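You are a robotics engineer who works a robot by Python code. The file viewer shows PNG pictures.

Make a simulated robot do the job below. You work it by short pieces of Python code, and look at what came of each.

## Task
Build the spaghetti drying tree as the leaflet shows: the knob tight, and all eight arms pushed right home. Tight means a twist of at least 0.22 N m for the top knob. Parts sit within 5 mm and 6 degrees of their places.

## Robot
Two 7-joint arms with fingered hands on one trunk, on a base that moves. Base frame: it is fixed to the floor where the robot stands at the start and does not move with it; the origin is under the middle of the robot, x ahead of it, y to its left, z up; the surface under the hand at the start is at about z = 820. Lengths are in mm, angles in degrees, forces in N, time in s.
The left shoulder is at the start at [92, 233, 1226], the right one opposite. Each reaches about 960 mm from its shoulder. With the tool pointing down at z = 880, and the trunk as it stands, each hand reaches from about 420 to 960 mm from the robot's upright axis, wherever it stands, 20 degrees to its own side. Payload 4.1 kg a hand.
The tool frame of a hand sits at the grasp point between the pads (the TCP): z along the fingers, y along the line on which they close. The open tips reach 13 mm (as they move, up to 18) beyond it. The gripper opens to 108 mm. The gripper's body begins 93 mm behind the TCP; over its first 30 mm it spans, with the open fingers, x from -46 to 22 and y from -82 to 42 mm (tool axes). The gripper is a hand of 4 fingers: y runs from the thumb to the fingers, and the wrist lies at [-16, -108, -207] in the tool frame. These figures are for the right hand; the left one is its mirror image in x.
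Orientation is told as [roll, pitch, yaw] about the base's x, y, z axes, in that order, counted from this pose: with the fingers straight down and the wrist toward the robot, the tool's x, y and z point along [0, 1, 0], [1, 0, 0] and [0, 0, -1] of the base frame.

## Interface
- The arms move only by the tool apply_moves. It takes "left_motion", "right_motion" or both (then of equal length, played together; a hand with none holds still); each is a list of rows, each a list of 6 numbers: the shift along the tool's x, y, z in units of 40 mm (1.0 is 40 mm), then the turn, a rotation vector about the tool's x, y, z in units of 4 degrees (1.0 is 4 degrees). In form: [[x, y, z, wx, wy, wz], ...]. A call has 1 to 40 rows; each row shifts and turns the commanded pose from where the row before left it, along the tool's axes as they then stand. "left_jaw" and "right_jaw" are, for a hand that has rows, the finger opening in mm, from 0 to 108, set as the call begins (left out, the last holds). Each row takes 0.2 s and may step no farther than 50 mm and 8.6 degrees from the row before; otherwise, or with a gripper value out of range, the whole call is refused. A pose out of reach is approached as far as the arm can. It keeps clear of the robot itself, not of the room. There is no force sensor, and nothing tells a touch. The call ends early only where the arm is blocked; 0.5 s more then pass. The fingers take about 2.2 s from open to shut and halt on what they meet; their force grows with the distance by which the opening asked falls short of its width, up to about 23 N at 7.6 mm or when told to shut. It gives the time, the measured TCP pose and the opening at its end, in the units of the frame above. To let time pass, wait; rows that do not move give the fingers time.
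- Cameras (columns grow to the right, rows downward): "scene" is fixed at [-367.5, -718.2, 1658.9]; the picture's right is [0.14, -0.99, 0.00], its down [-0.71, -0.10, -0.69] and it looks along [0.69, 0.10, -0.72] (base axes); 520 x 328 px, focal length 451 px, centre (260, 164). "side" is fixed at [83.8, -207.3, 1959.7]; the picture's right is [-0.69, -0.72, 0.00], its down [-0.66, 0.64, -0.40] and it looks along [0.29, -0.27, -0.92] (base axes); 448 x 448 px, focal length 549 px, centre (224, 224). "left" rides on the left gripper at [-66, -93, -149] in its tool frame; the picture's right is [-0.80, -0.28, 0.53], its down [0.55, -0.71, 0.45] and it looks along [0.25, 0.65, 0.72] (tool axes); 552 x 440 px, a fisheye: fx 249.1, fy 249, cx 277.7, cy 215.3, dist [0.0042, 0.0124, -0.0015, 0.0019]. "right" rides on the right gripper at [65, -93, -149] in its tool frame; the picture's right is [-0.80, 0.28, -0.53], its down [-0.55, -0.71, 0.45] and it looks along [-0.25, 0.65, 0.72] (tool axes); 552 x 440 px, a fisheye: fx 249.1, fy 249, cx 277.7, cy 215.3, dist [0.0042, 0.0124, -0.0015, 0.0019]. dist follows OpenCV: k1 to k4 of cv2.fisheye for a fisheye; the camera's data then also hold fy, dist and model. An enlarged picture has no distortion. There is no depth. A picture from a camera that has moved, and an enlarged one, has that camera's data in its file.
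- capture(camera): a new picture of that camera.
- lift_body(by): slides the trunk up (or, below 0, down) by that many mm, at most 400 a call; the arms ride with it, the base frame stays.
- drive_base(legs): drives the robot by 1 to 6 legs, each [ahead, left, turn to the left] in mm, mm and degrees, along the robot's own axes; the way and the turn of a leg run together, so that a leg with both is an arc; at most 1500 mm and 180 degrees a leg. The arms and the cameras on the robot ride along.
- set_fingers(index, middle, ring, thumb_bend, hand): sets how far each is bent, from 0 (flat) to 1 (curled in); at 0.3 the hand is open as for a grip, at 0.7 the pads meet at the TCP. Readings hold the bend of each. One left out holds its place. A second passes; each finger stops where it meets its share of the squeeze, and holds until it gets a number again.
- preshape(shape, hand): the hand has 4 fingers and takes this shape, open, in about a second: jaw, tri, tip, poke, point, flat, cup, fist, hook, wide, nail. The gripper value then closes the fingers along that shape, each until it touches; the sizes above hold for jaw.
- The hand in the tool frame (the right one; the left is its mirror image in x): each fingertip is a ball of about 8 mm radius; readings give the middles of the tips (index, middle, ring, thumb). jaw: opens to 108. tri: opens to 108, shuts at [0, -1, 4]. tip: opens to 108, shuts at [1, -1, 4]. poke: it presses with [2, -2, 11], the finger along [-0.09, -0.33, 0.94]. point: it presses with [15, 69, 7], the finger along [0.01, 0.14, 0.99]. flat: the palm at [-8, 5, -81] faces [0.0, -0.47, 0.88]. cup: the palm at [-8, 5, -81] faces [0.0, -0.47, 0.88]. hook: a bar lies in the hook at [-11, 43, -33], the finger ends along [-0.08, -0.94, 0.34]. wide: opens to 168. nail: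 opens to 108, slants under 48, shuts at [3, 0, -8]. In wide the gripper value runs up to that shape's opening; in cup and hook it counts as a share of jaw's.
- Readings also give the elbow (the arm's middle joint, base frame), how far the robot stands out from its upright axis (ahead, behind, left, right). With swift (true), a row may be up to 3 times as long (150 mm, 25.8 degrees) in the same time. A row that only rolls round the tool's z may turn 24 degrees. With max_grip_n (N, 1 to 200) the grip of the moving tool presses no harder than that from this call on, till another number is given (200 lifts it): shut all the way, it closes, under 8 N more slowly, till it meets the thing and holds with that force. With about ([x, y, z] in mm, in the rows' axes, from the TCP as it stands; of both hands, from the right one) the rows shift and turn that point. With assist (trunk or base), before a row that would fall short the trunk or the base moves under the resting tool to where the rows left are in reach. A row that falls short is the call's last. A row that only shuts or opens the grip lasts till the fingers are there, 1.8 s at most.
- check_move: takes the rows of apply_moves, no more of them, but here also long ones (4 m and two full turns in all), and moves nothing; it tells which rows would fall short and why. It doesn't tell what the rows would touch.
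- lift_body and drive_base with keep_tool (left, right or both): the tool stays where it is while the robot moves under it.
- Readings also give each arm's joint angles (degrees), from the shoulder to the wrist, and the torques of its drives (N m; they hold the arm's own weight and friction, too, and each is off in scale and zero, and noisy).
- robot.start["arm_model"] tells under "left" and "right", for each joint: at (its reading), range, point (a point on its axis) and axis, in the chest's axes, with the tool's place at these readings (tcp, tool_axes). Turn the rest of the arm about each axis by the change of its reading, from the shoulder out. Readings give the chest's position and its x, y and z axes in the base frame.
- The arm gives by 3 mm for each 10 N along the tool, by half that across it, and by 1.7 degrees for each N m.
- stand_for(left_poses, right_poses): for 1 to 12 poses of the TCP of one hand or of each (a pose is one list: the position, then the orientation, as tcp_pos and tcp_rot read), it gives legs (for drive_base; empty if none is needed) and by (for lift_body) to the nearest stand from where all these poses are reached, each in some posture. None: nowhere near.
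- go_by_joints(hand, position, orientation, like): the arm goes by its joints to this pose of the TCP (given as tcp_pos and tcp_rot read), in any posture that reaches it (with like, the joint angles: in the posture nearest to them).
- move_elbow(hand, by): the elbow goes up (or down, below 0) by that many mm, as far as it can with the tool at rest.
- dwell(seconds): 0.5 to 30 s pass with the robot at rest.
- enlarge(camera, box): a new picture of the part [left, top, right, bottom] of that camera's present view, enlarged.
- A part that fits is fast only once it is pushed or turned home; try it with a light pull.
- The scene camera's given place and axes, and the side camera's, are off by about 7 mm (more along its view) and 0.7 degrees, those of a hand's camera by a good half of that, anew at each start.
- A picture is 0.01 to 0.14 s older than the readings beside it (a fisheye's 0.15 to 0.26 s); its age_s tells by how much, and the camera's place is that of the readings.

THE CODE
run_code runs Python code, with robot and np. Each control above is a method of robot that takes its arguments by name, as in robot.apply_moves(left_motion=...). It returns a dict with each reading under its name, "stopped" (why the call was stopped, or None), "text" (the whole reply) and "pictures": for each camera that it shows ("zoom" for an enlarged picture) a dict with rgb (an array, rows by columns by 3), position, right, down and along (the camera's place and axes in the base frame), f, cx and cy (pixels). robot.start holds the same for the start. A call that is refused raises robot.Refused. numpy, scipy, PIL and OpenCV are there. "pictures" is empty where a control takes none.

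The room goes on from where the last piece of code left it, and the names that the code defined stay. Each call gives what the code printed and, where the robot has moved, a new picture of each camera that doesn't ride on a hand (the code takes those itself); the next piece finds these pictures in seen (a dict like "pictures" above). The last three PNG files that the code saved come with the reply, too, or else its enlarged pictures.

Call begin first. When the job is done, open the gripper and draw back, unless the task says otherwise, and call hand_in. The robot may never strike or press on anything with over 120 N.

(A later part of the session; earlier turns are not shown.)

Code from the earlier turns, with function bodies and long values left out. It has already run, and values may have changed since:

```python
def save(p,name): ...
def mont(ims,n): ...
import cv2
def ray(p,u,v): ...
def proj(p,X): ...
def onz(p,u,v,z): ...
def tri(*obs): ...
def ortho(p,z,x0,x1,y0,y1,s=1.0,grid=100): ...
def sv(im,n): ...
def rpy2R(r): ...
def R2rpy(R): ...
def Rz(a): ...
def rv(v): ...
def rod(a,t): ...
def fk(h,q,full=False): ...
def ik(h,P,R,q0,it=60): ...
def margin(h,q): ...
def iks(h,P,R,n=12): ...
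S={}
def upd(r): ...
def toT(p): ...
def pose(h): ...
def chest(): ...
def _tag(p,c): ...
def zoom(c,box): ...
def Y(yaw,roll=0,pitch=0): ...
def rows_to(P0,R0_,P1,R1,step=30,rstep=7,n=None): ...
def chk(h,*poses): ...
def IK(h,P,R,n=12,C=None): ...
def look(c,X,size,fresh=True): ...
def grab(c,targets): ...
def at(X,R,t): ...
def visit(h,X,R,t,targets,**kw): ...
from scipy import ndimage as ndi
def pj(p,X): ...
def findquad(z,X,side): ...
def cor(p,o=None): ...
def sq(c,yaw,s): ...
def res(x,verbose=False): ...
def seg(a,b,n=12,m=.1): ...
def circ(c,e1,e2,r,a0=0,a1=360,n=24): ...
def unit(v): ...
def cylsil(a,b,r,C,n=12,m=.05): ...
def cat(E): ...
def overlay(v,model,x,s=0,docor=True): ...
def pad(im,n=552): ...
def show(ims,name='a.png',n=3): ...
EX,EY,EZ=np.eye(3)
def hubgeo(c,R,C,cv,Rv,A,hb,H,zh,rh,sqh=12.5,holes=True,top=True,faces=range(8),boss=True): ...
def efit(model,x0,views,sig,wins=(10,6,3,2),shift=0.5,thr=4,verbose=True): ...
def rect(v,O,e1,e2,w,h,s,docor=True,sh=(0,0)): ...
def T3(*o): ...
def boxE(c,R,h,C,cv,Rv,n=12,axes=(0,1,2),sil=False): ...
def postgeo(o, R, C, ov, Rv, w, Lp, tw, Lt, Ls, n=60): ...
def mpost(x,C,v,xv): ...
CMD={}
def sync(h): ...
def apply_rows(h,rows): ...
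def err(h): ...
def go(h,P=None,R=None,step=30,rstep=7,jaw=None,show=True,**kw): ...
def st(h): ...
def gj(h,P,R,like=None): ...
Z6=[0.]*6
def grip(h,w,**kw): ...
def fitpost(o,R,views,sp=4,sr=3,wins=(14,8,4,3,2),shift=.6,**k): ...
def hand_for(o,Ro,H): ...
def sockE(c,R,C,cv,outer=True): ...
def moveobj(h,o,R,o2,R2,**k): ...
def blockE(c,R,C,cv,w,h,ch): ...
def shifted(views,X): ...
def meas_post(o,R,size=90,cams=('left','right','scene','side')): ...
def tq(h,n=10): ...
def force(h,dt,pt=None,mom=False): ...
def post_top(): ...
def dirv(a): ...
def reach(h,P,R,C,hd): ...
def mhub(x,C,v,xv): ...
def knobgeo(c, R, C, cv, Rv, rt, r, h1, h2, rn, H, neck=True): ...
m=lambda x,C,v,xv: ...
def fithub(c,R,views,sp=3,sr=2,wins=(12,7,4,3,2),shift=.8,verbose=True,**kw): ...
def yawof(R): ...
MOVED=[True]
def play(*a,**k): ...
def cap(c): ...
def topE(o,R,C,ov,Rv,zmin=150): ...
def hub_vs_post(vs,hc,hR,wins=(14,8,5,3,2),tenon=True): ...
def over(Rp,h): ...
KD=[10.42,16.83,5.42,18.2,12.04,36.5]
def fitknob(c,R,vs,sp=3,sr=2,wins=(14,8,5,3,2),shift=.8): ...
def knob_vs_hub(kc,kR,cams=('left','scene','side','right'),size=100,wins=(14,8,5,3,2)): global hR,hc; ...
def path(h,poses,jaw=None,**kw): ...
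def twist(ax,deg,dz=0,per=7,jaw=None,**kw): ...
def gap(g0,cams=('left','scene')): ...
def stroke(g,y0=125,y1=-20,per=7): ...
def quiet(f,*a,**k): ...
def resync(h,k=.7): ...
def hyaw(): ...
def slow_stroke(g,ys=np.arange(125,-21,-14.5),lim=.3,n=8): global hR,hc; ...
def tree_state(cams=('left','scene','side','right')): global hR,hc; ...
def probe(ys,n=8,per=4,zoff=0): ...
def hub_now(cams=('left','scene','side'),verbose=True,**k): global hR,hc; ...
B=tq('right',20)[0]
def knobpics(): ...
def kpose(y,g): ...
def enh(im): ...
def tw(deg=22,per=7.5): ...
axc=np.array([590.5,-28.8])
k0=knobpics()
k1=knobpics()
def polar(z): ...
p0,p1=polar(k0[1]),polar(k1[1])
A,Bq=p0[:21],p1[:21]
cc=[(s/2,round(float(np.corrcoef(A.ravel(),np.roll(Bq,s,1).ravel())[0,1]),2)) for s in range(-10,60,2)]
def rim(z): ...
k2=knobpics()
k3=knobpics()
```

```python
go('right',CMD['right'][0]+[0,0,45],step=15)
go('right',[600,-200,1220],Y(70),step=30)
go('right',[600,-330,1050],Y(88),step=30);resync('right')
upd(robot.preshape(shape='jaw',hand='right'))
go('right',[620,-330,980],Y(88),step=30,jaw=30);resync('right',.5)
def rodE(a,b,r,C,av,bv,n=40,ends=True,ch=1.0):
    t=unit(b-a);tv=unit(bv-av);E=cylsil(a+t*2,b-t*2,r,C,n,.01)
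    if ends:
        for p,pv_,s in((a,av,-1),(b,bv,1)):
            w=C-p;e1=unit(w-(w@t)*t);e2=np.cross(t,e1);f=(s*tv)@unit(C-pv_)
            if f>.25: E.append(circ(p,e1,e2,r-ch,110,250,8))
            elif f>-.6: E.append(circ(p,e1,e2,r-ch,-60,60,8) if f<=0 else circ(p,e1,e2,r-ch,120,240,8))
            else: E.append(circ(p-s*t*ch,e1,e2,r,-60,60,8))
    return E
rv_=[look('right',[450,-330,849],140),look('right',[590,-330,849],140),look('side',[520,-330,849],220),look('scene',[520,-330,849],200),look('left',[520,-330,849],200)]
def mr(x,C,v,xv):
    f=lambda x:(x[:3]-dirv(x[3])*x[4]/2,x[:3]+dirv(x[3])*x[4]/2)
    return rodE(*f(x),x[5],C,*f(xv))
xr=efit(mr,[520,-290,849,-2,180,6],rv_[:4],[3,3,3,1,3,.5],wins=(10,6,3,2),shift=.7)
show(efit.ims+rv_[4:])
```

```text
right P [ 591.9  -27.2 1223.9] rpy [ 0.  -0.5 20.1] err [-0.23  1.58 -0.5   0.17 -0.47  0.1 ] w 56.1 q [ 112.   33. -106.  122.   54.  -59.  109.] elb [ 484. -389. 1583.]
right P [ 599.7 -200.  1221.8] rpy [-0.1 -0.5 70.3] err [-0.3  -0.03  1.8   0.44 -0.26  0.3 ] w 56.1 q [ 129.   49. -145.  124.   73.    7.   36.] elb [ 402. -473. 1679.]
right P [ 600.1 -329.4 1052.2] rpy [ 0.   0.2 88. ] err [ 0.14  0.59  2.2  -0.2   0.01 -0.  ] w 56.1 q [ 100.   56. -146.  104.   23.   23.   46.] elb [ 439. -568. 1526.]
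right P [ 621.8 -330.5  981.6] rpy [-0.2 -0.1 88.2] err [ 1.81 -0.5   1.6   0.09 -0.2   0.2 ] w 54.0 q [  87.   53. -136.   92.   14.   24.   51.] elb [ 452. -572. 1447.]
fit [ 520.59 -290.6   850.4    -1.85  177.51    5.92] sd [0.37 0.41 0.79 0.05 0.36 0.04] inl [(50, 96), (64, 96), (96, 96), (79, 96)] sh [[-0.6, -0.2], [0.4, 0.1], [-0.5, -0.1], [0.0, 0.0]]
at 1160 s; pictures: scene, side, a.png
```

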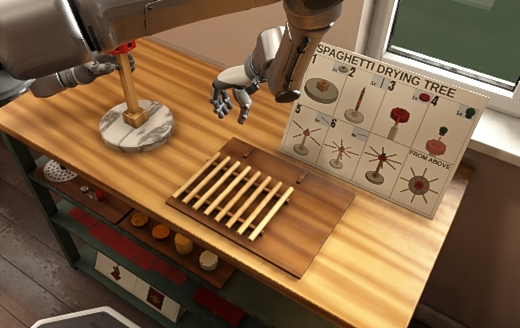

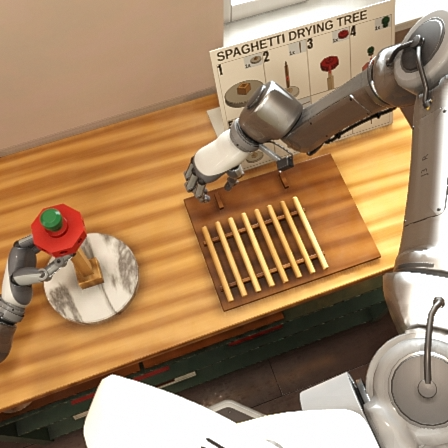

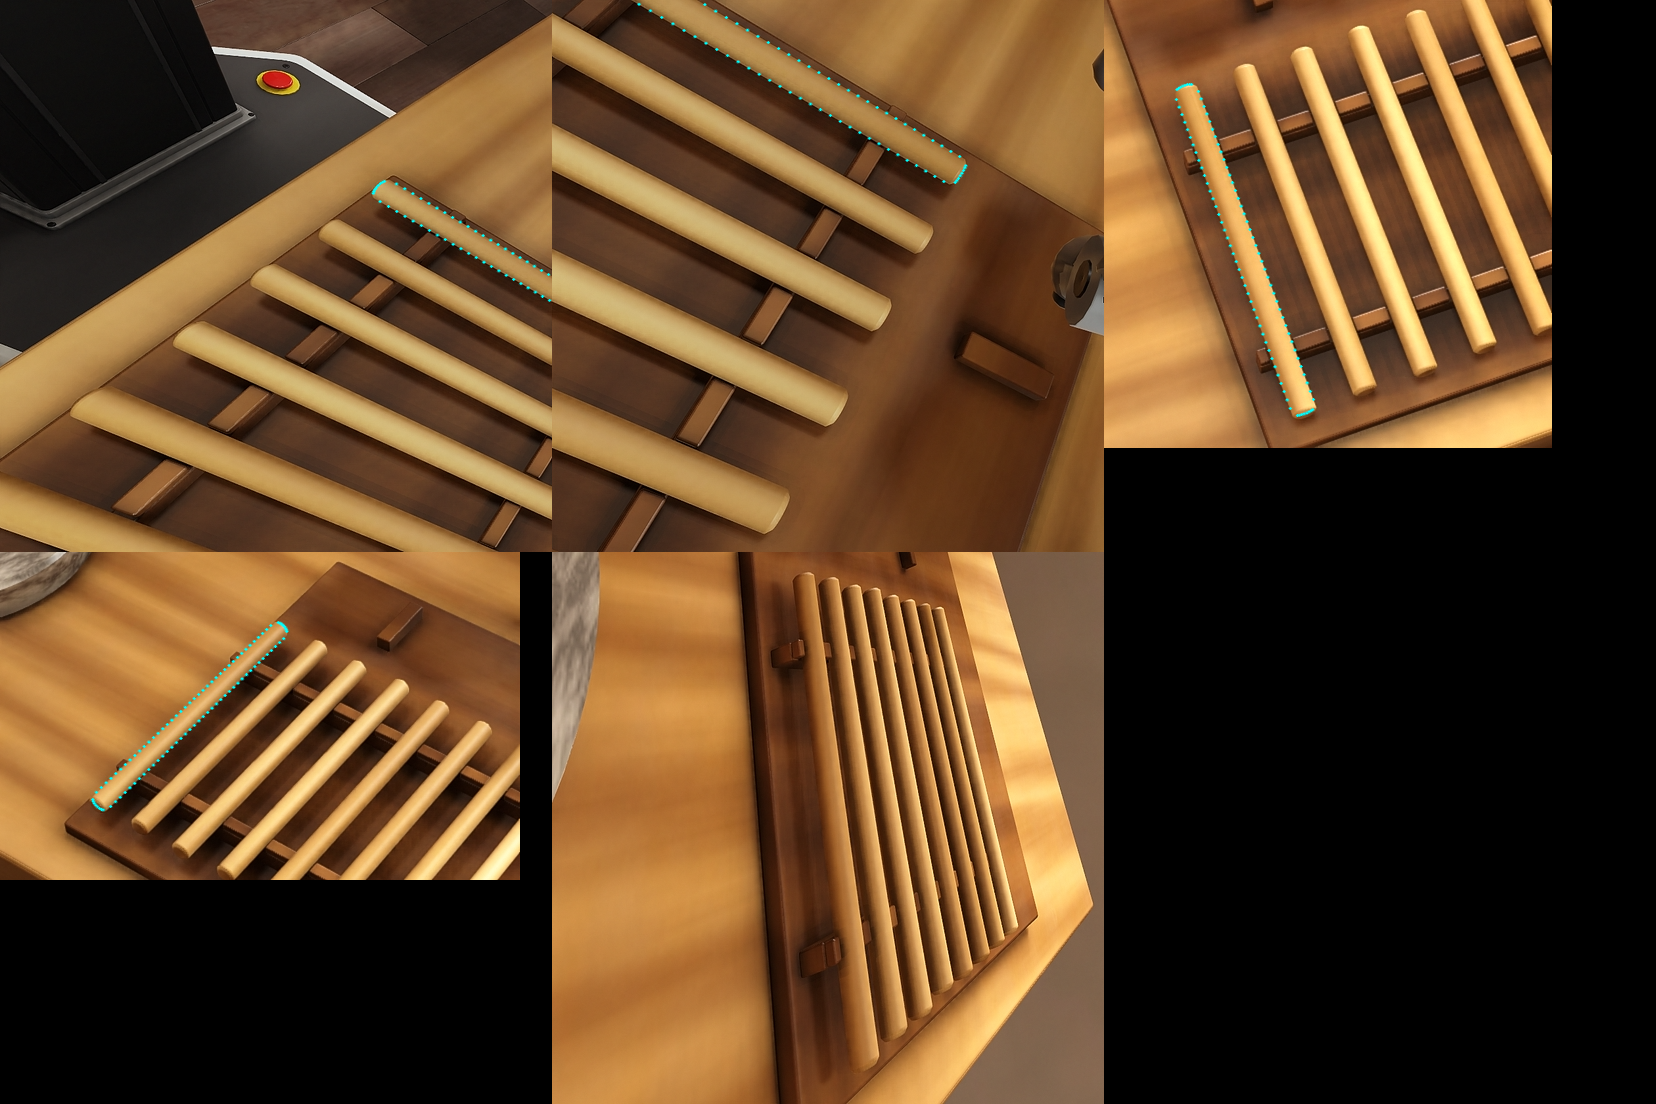

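```python
RODS=[]
vv=[look('side',[520,-400,849],300),look('scene',[520,-400,849],240),look('right',[540,-400,849],200)]
for i in range(8):
    c=xr[:3]+dirv(-1.85-90)*31*i
    x=efit(mr,[*c,-1.85,178,5.95],vv+(rv_[:2] if i<5 else []),[2,2,.5,.5,1,.01],wins=(6,3,2),shift=.5,verbose=False);RODS.append(x);print(x.round(2))
def pickpose(i,lead,Lg):
    x=RODS[i];R=Y(x[3]+90);d=dirv(x[3])
    p=x[:3]+d*((Lg-89) if lead>0 else (89-Lg));p[2]=850.4
    return at(p,R,[0,-4,3.5]),R
Pp,Rp_=pickpose(0,1,75)
go('right',Pp+[0,0,60],Rp_,jaw=24);resync('right');grip('right',24)
go('right',Pp+[0,0,22],Rp_,step=12);resync('right',.5);go('right',Pp+[0,0,20],Rp_)
show([look(c,Pp+[0,0,15],110) for c in('right','scene','side','left')],n=2)
```

```text
[ 520.6  -290.46  850.26   -1.82  178.19    5.95]
[ 520.4  -321.57  850.39   -1.79  178.31    5.95]
[ 518.56 -352.39  850.37   -1.78  178.34    5.95]
[ 518.8  -383.7   850.44   -1.81  178.69    5.95]
[ 516.53 -414.39  850.51   -1.81  178.45    5.95]
[ 515.47 -445.38  850.34   -1.85  178.5     5.95]
[ 514.51 -476.43  850.43   -1.84  178.48    5.95]
[ 514.02 -507.44  850.28   -1.87  177.78    5.95]
right P [ 507.  -285.6  914.2] rpy [-0.3 -0.  88.1] err [ 0.26  0.39  0.3  -0.01 -0.3  -0.08] w 23.4 q [  72.   56. -126.  107.    9.    3.   46.] elb [ 425. -603. 1375.]
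right w 23.4 [[8.7, 18.1, 5.5], [-10.3, 18.9, 3.6], [-27.2, 20.3, -0.5], [-0.9, -20.8, 2.3]] [0.61, 0.61, 0.61, 0.61]
right P [ 507.1 -284.8  873.8] rpy [ 0.1 -0.1 88.4] err [ 0.36  1.19 -2.1   0.1   0.1   0.22] w 23.4 q [  67.   53. -124.  102.    9.    4.   44.] elb [ 423. -596. 1336.]
right P [ 507.4 -287.   872.2] rpy [ 0.1 -0.1 88.4] err [ 0.71 -0.94 -1.7   0.1   0.1   0.22] w 23.4 q [  67.   53. -124.  102.    9.    4.   44.] elb [ 423. -597. 1336.]
at 1166 s; pictures: scene, side, a.png
```

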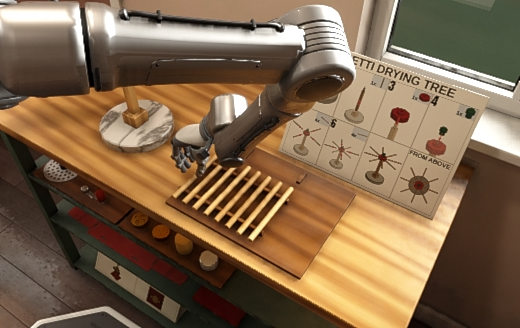

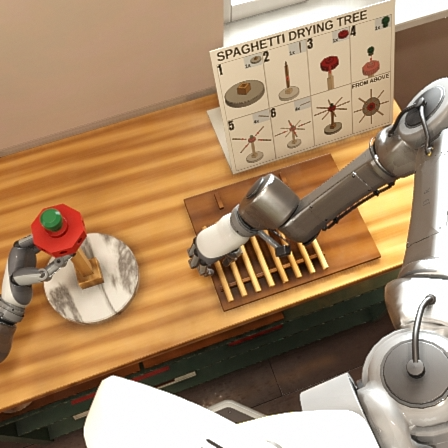

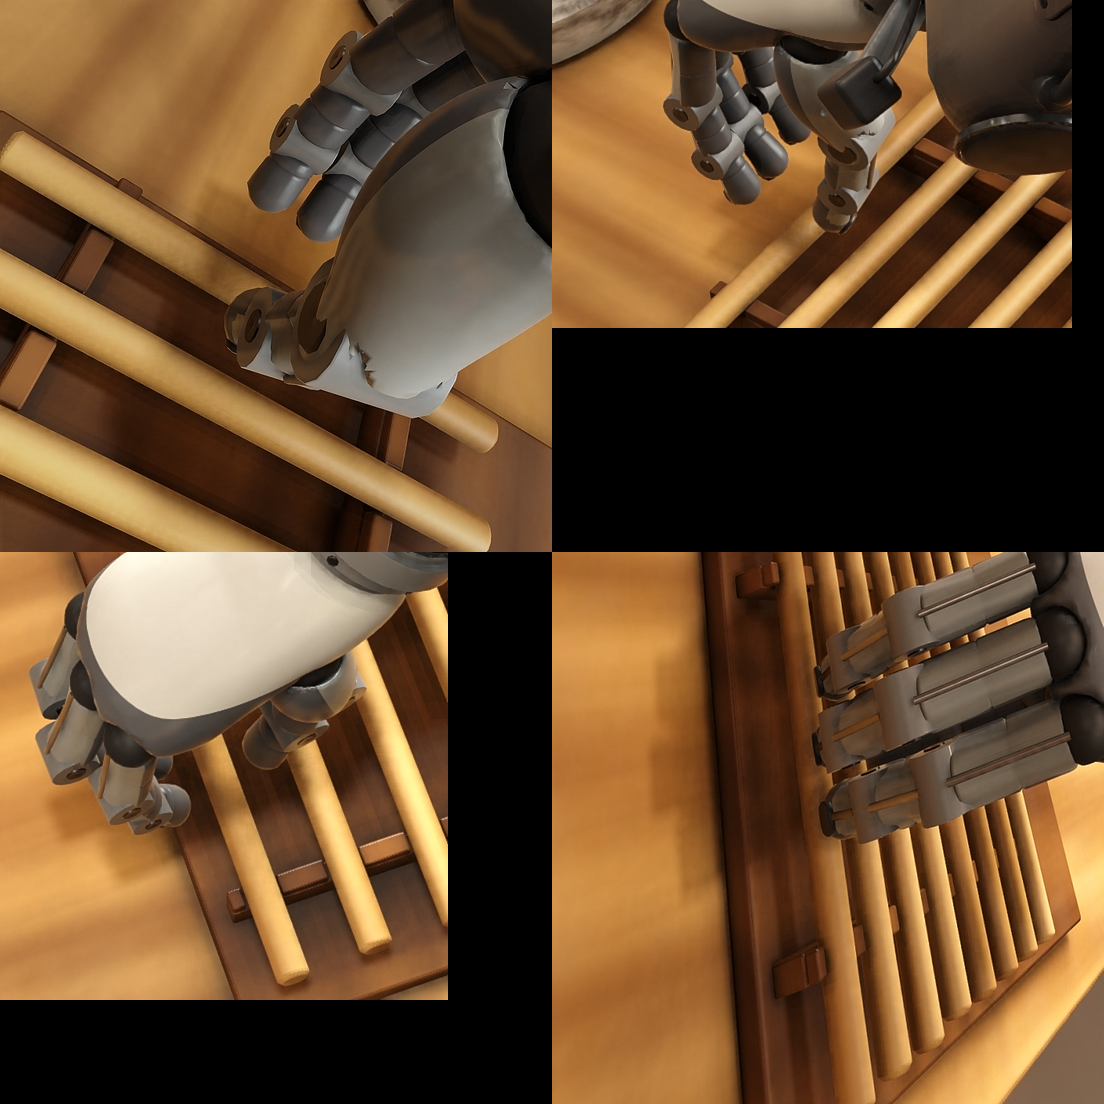

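```python
resync('right',.5)
T0=tq('right',6)[0]
for d in(12,6,3,0):
    go('right',Pp+[0,0,d],Rp_,step=4,show=False);F=force('right',tq('right',3)[0]-T0);print(d,err('right').round(1),F.round(1),S['right_fingertips'][3])
    if F[2]>4: break
a=[look(c,Pp,90) for c in('right','scene')]
if F[2]<=4:
    grip('right',0);print(force('right',tq('right',3)[0]-T0).round(1))
    go('right',CMD['right'][0]+[0,0,12],step=4);print(S['right_fingertips'],S['right_bend'])
show(a+[look(c,Pp+[0,0,10],130) for c in('right','scene','side','left')],n=3)
```

```text
12 [0.1 0.  0.9 0.1 0.1 0.2] [ 0.1  0.  -0.2  0.   0.   0. ] [-0.9, -20.8, 2.3]
6 [0.1 0.4 0.2 0.1 0.1 0.2] [ 0.3  0.4 -0.3  0.   0.  -0. ] [-0.9, -20.8, 2.3]
3 [-0.1  2.2  1.2  0.1  0.1  0.2] [ 0.2  0.5 -0.4 -0.  -0.   0. ] [-0.9, -20.8, 2.3]
0 [0.2 0.4 0.1 0.1 0.1 0.2] [ 0.4  0.6 -0.4  0.   0.  -0. ] [-0.9, -20.8, 2.3]
right w 1.9 [[9.3, 4.7, 4.4], [-10.8, 5.4, 2.7], [-27.4, 3.0, -0.4], [-0.4, -15.0, 2.6]] [0.7, 0.71, 0.71, 0.64]
[ 1.3  1.4  8.6  0.   0.  -0. ]
right P [ 505.9 -285.4  865.8] rpy [-0.  -0.2 88.1] err [-0.8   0.6  -0.1   0.2  -0.01 -0.08] w 0.5 q [  66.   52. -123.  101.    9.    4.   43.] elb [ 421. -594. 1328.]
[[9.4, 2.1, 3.6], [-9.6, 3.8, 2.6], [-27.6, 3.5, 0.2], [1.0, -9.5, 2.0]] [0.71, 0.71, 0.71, 0.68]
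at 1183 s; pictures: scene, side, a.png
```

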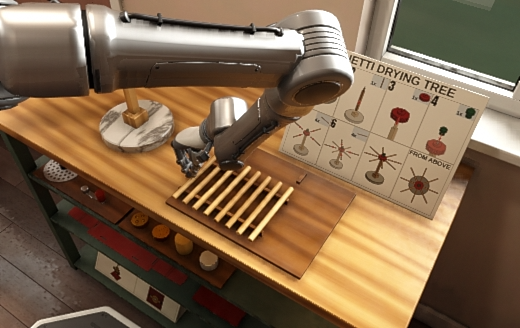

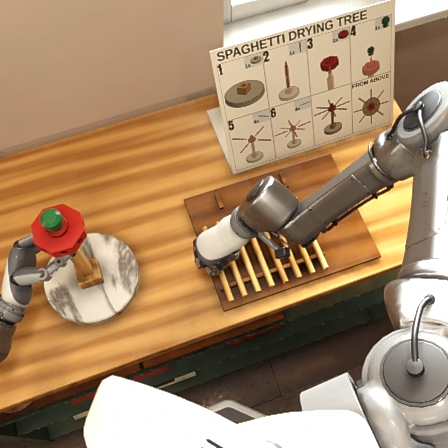

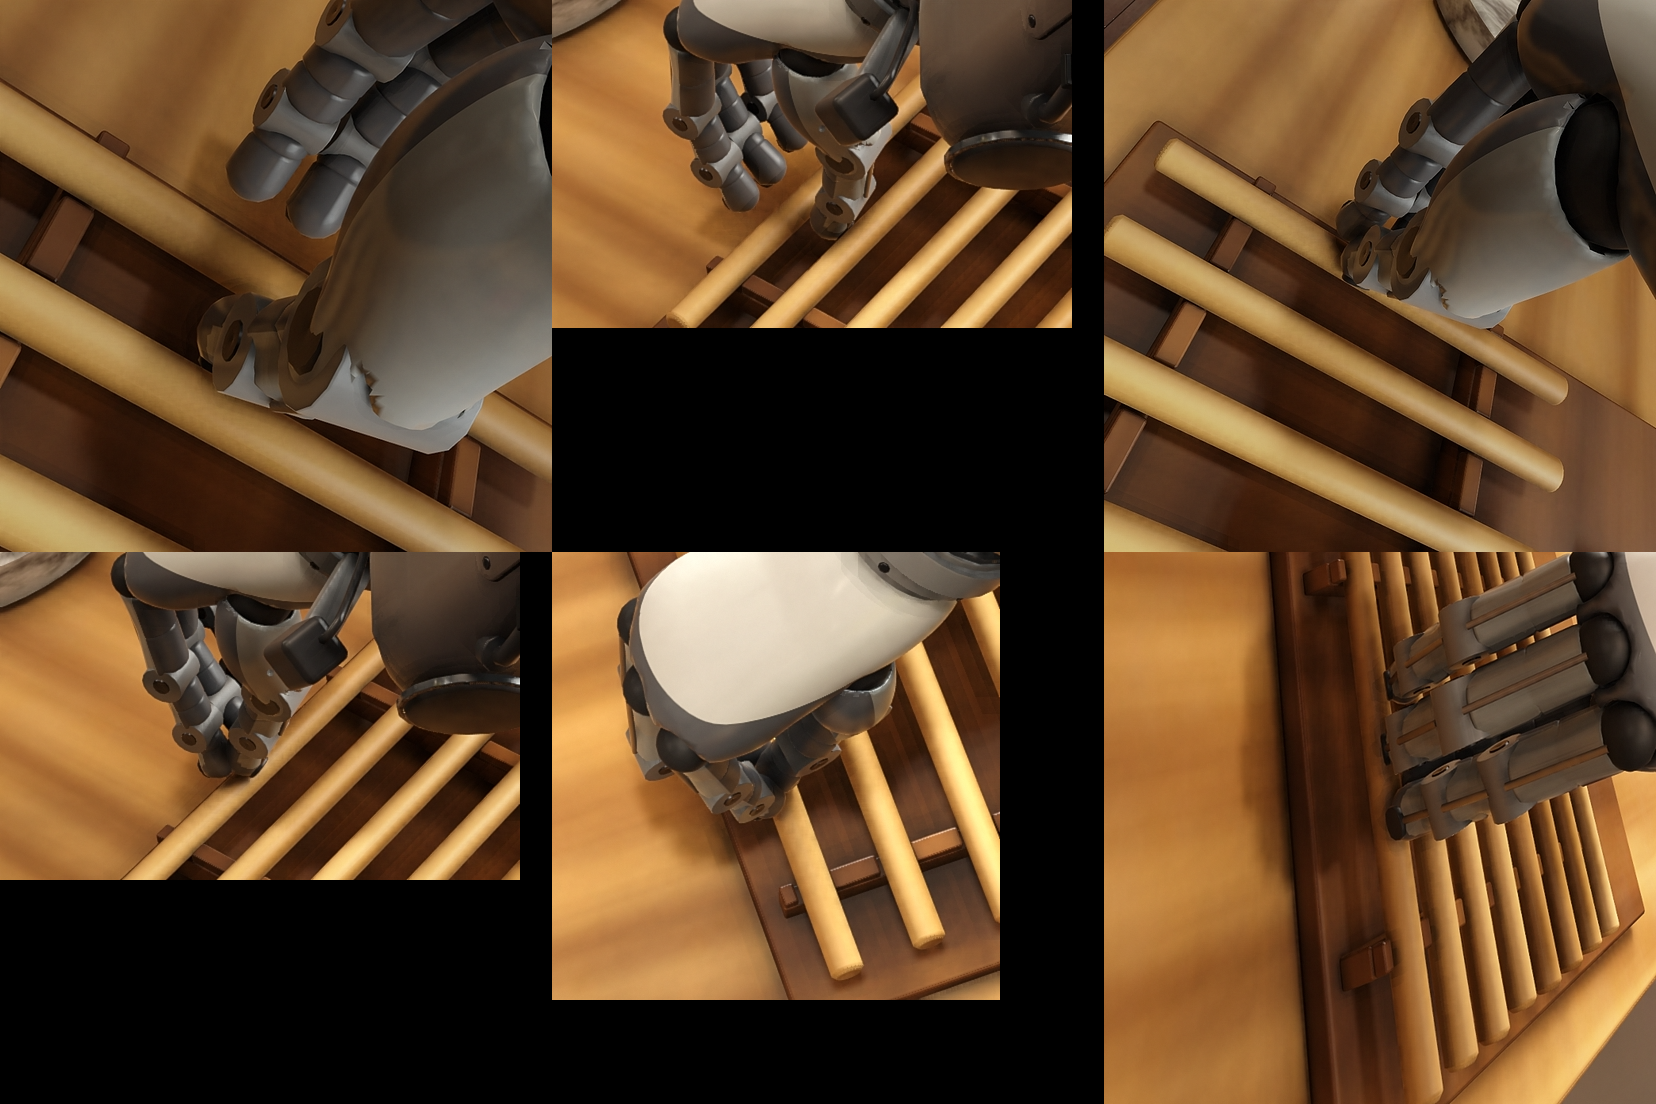

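```python
go('right',Pp+[0,0,20],Rp_,step=6,show=False);grip('right',24)
def pickpose(i,lead,Lg,zt=-2.5):
    x=RODS[i];R=Y(x[3]+90);d=dirv(x[3])
    p=x[:3]+d*((Lg-89) if lead>0 else (89-Lg));p[2]=850.4
    return at(p,R,[0,-4,zt]),R
Pp,Rp_=pickpose(0,1,75)
go('right',Pp+[0,0,10],Rp_,step=5,show=False);T0=tq('right',6)[0]
for d in(4,2,0):
    go('right',Pp+[0,0,d],Rp_,step=3,show=False);F=force('right',tq('right',3)[0]-T0);print(d,err('right').round(1),F.round(1),S['right_fingertips'][3])
    if F[2]>4: break
a=[look(c,Pp,90) for c in('right','scene')]
if F[2]<=4:
    grip('right',0);print(force('right',tq('right',3)[0]-T0).round(1))
    go('right',CMD['right'][0]+[0,0,12],step=4);print(S['right_fingertips'],S['right_bend'])
show(a+[look(c,Pp+[0,0,10],130) for c in('right','scene','side','left')],n=3)
```

```text
right w 22.8 [[8.6, 18.1, 3.7], [-9.6, 20.5, 5.7], [-26.9, 19.8, -0.3], [-1.2, -20.1, 2.7]] [0.62, 0.61, 0.61, 0.62]
4 [ 0.7  1.4 -0.3  0.2 -0.   0. ] [ 0.2  0.4 -0.  -0.  -0.  -0. ] [-1.2, -20.1, 2.7]
2 [ 0.3  0.4  0.8  0.2 -0.   0. ] [ 0.1  0.8  0.7 -0.  -0.   0. ] [-1.2, -20.1, 2.7]
0 [-0.7  1.2  1.6  0.1 -0.   0. ] [ 0.1  2.8  2.  -0.   0.  -0. ] [-1.2, -20.1, 2.7]
right w 2.7 [[3.9, 6.4, 3.5], [-9.4, 0.2, 2.4], [-27.3, 1.2, -0.7], [2.4, -4.7, 0.7]] [0.71, 0.72, 0.72, 0.68]
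[ 0.1 -0.   0.1 -0.  -0.   0. ]
right P [ 505.  -286.2  860.2] rpy [ 0.  -0.2 88.2] err [-1.75 -0.22  0.3   0.2  -0.01  0.02] w 0.0 q [  65.   52. -123.  100.    9.    4.   43.] elb [ 419. -596. 1324.]
[[9.0, 7.9, 4.7], [-10.7, -4.2, -0.1], [-27.9, -1.2, -0.5], [3.2, 1.8, 0.7]] [0.68, 0.73, 0.72, 0.74]
at 1203 s; pictures: scene, side, a.png
```

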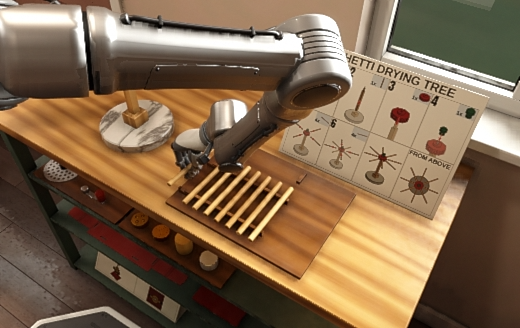

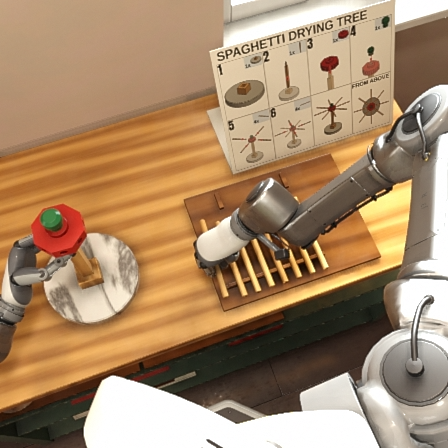

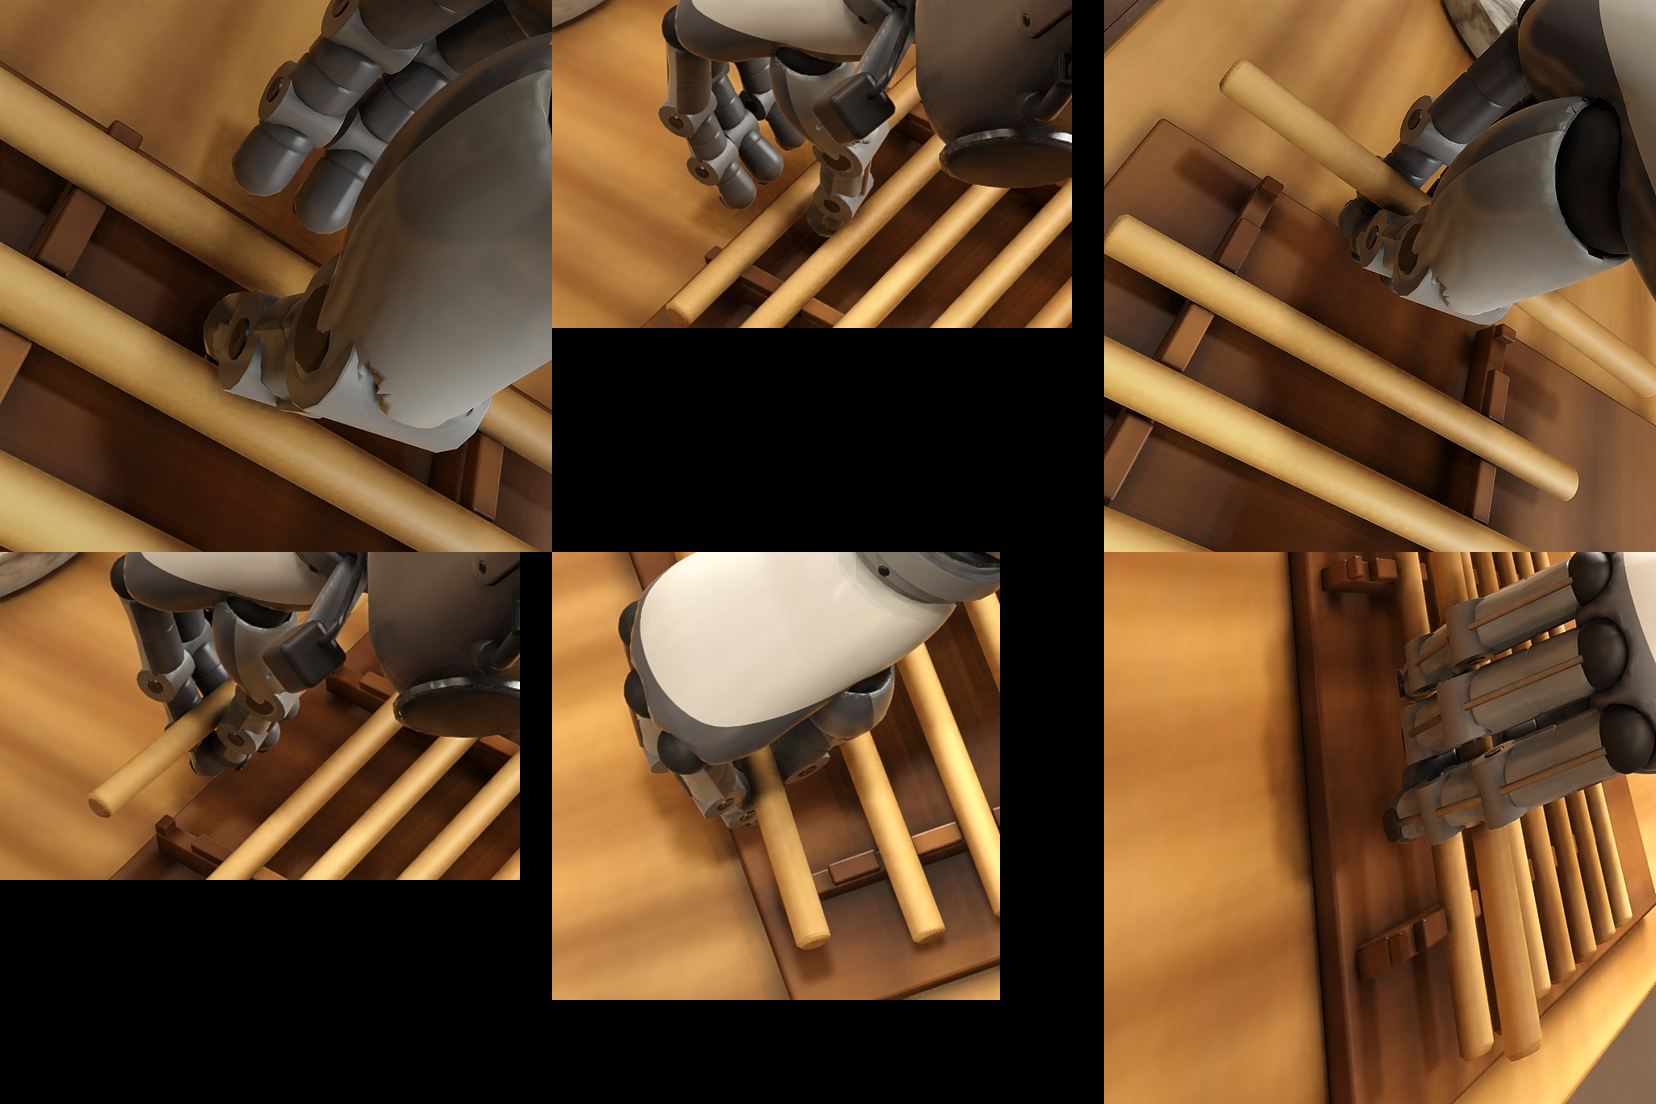

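```python
LR=178.4
def fitrod(c,t,views,sp=4,sr=4,wins=(14,8,5,3,2),shift=.5,verbose=True,extra=None):
    t=unit(t);e1=unit(np.cross(EZ,t));e2=np.cross(t,e1)
    def f(x):
        tt=unit(t+np.radians(x[3])*e1+np.radians(x[4])*e2);return c+x[:3]-tt*LR/2,c+x[:3]+tt*LR/2
    x=efit(lambda x,C,v,xv: rodE(*f(x),5.95,C,*f(xv),n=50),np.zeros(5),views,[sp]*3+[sr]*2,wins=wins,shift=shift,verbose=verbose)
    a,b=f(x);return (a+b)/2,unit(b-a)
vs=[look(c,[500,-288,880],170) for c in('right','scene','side','left')]
show(vs,n=2)
```

```text
at 1203 s; pictures: a.png
```

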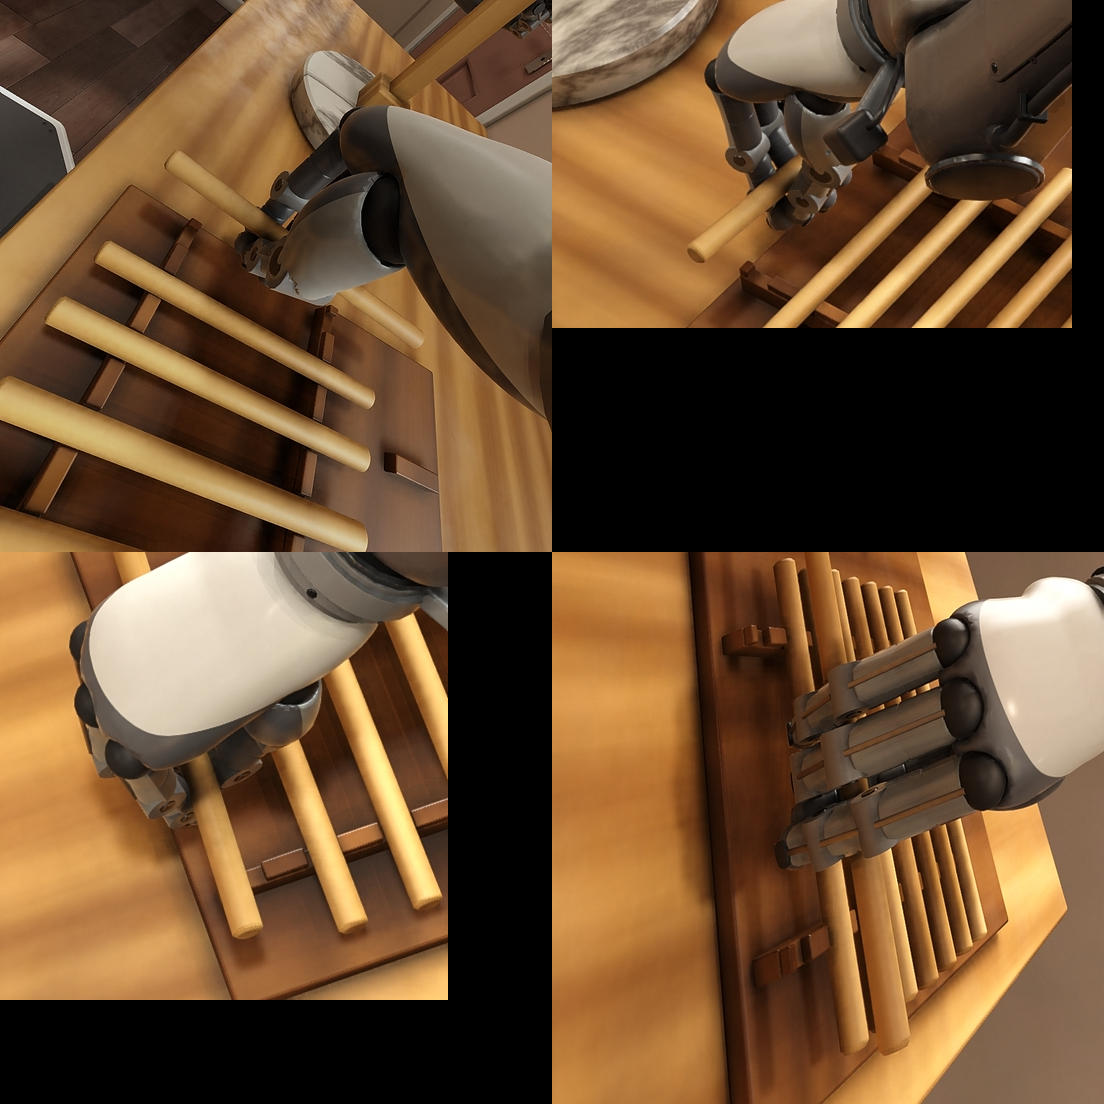

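```python
n_=T3((vs[0],170,160),(vs[1],696-552,255),(vs[2],248,931-552),(vs[3],896-552,1046-552));print(n_)
rc,rt=fitrod(n_[0]+dirv(-2)*89,dirv(-2),vs,sp=3,sr=4,wins=(16,10,6,3,2))
P,R=pose('right');print(rc,rt,'in hand',R.T@(rc-P),R.T@rt);show(efit.ims,n=2)
```

```text
(array([ 433.9, -275.8,  883.4]), array([0.6, 0.6, 1.7, 2.7]))
fit [ 1.29 -5.45  2.11 -2.64 -1.19] sd [0.25 0.29 0.33 0.07 0.08] inl [(55, 116), (39, 116), (50, 116), (46, 116)] sh [[-0.4, -0.0], [0.4, 0.2], [-0.8, 0.1], [0.1, -0.1]]
[ 524.14 -284.36  885.51] [ 1.   -0.08 -0.02] in hand [-19.     2.53 -25.4 ] [-1.   -0.05  0.02]
at 1203 s; pictures: a.png
```

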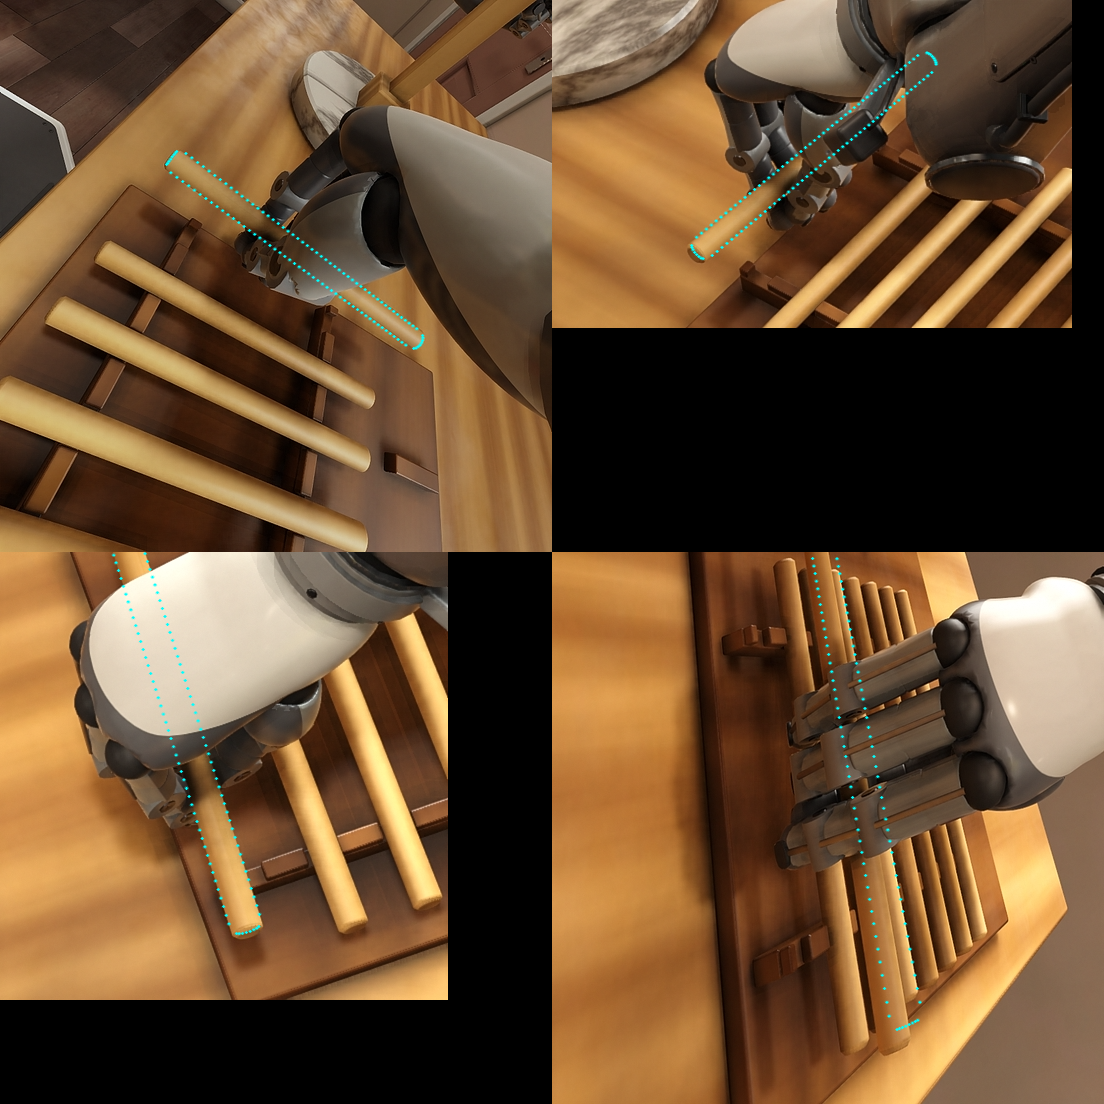

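```python
def mall(x,C,v,xv):
    E=[]
    for r in RODS[1:4]:
        a,b=r[:3]-dirv(r[3])*89.2,r[:3]+dirv(r[3])*89.2;E+=rodE(a,b,5.95,C,a,b,n=30)
    return E
show([overlay(v,mall,[0]) for v in vs],n=2)
print({k:v for k,v in vs[3].items() if k!='rgb'});st('left')
```

```text
{'position': array([ 505.11,  138.87, 1061.3 ]), 'right': array([-0.3 , -0.3 ,  0.91]), 'down': array([-0.72, -0.55, -0.42]), 'along': array([ 0.62, -0.78, -0.05]), 'f': 781.1, 'cx': 373.5, 'cy': -463.7, 'age_s': 0.233, 'cam': 'left', 'tcp': (array([ 595.37,  -26.26, 1037.5 ]), array([[-0.01,  1.  , -0.03],
       [-0.26, -0.03, -0.97],
       [-0.97,  0.  ,  0.26]]))}
left P [ 595.4  -26.3 1037.5] rpy [-104.9    0.    -1.9] err [ 0.42 -1.24  2.5   0.1  -0.    0.1 ] w 15.4 q [  4.  24. -13.  92. 132. -41.  -4.] elb [ 171.  266. 1057.]
at 1203 s; pictures: a.png
```

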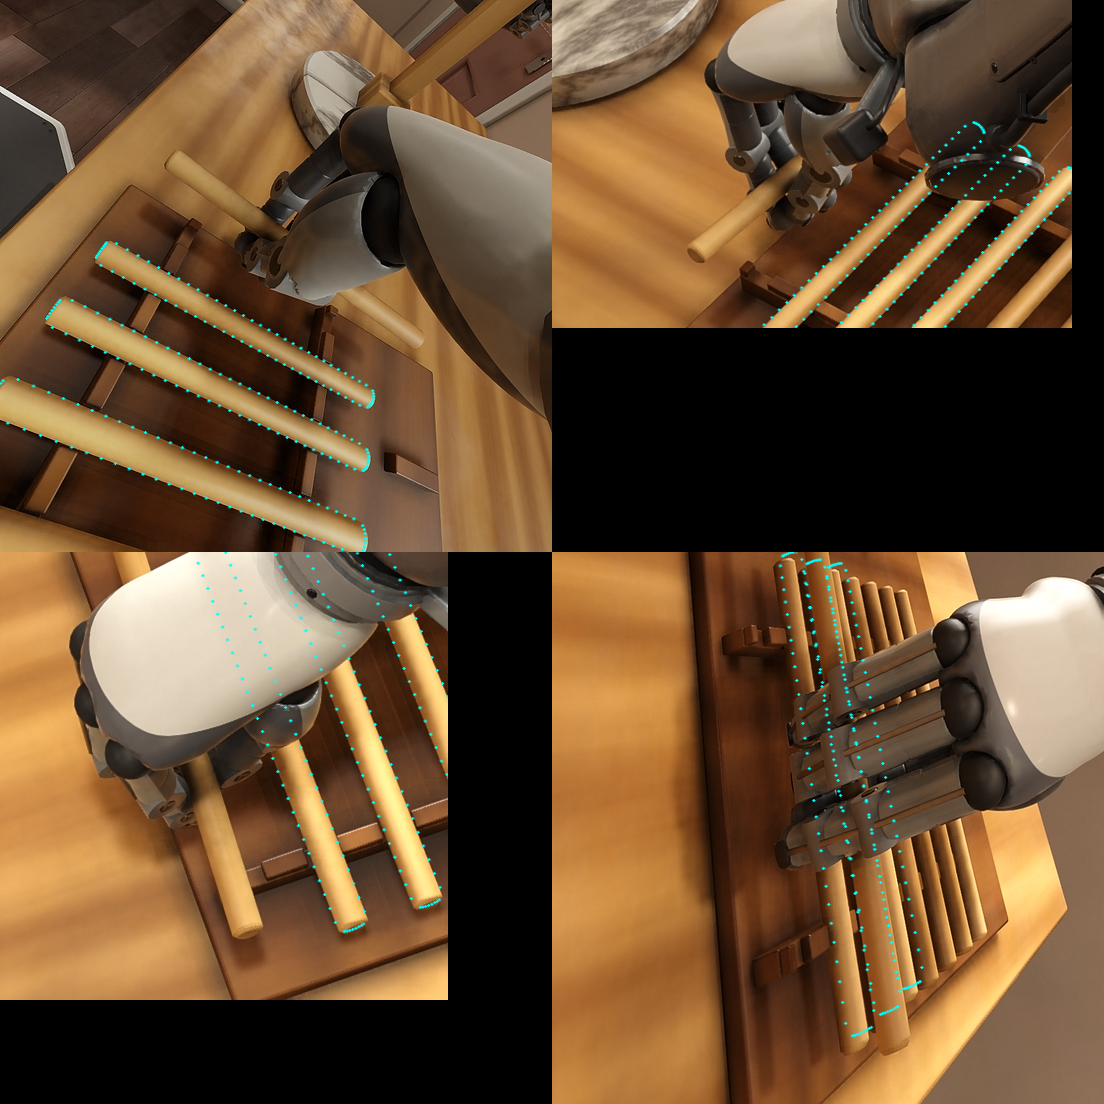

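```python
x=RODS[0];R=Y(x[3]+90);p=x[:3]+dirv(x[3])*(-18);Pd=at(p,R,[0,-1,1.5])
go('right',Pd,R,step=3)
for w in(4,8,12,16,22):
    grip('right',w)
vs=[look(c,[500,-288,860],170) for c in('right','scene','side','left')]
rc,rt=fitrod(RODS[0][:3],dirv(-1.8),vs[:3],sp=3,sr=1,wins=(10,6,3,2));print(rc,rt)
show(efit.ims+vs[3:],n=2)
```

```text
right P [ 503.2 -289.5  852.4] rpy [ 0.  -0.2 88.2] err [ 0.54 -0.59  0.64  0.2  -0.01  0.02] w 0.0 q [  63.   52. -122.   99.    8.    4.   42.] elb [ 415. -596. 1317.]
right w 0.5 [[10.4, 11.6, 6.4], [-11.4, -1.1, 0.5], [-28.0, 3.1, -0.7], [3.0, 0.5, 0.2]] [0.65, 0.73, 0.71, 0.73]
right w 7.5 [[9.0, 12.0, 5.2], [-10.1, 11.9, 3.8], [-28.0, 12.3, 0.1], [-0.2, -12.0, 2.8]] [0.67, 0.67, 0.67, 0.67]
right w 10.8 [[8.9, 13.7, 4.6], [-10.5, 12.8, 3.6], [-27.8, 13.9, 0.3], [0.1, -14.6, 2.8]] [0.65, 0.66, 0.66, 0.66]
right w 14.2 [[9.8, 16.0, 4.6], [-9.8, 15.2, 3.5], [-28.1, 15.9, -0.9], [-0.2, -16.8, 3.8]] [0.64, 0.64, 0.64, 0.65]
right w 20.1 [[9.2, 18.9, 4.3], [-10.3, 18.2, 4.8], [-28.3, 18.7, 0.0], [-1.3, -18.1, 3.0]] [0.62, 0.62, 0.62, 0.63]
fit [1.04 0.09 0.72 0.75 0.51] sd [0.44 0.36 0.62 0.14 0.26] inl [(27, 116), (31, 116), (11, 116)] sh [[0.1, -0.1], [0.1, 0.1], [0.0, -0.0]]
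[ 521.64 -290.37  850.98] [ 1.   -0.02  0.01]
at 1212 s; pictures: scene, side, a.png
```

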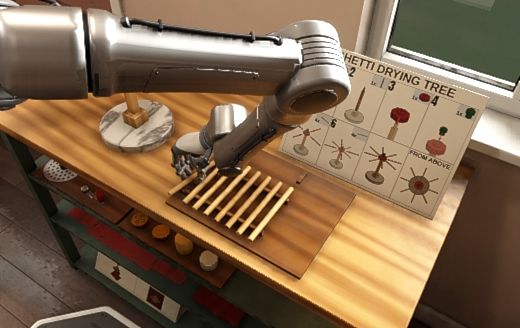

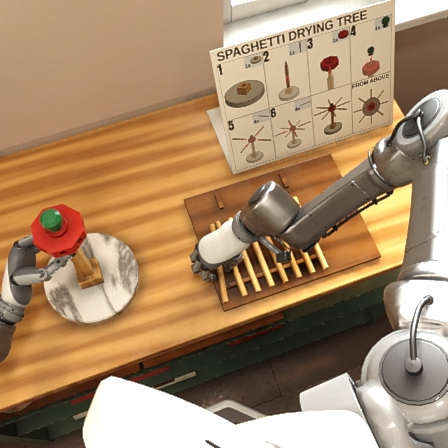

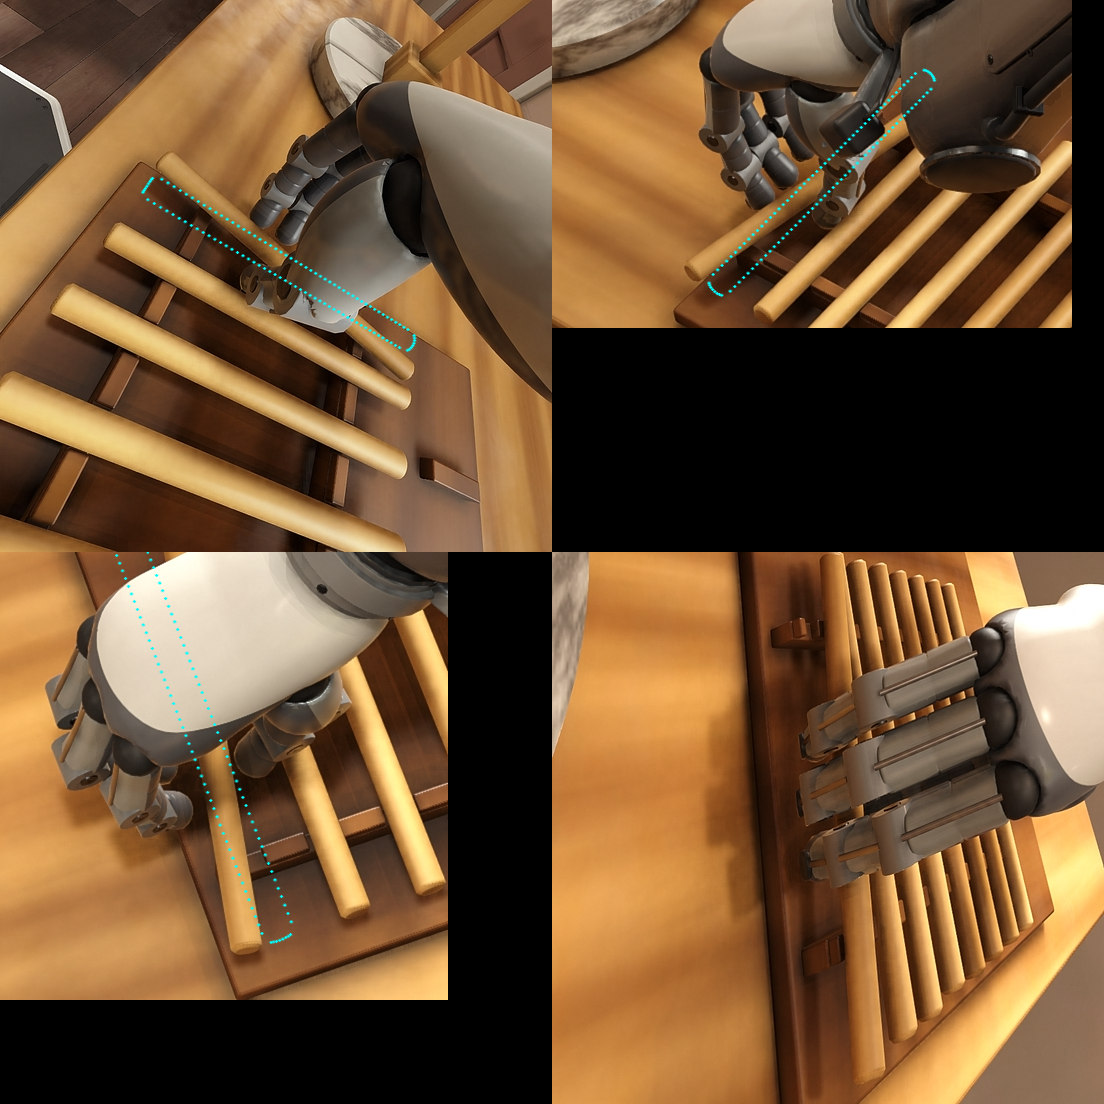

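```python
n_=T3((vs[0],163,159),(vs[1],692-552,273),(vs[2],246,947-552));print(n_)
f_=onz(cor(vs[0]),409,371,854);print(f_)
t=unit(f_-n_[0]);rc,rt=fitrod(n_[0]+t*89,t,vs[:3],sp=3,sr=2,wins=(10,6,3,2));print(rc,rt,np.degrees(np.arctan2(rt[1],rt[0])))
P,R=pose('right');print('in hand',R.T@(rc-P),R.T@rt)
show(efit.ims)
```

```text
(array([ 431.6, -274.6,  854.6]), array([0.6, 0.9, 0.8]))
[ 609.8 -309.5  854. ]
fit [-0.37 -1.08  0.05 -0.99  0.5 ] sd [0.31 0.28 0.38 0.1  0.17] inl [(79, 116), (69, 116), (54, 116)] sh [[0.8, -0.3], [-0.2, 0.5], [0.7, -0.1]]
[ 518.57 -292.79  854.36] [ 0.98 -0.21  0.01] -12.074989547339054
in hand [-16.55  -3.    -1.37] [-0.98 -0.18 -0.01]
at 1212 s; pictures: a.png
```

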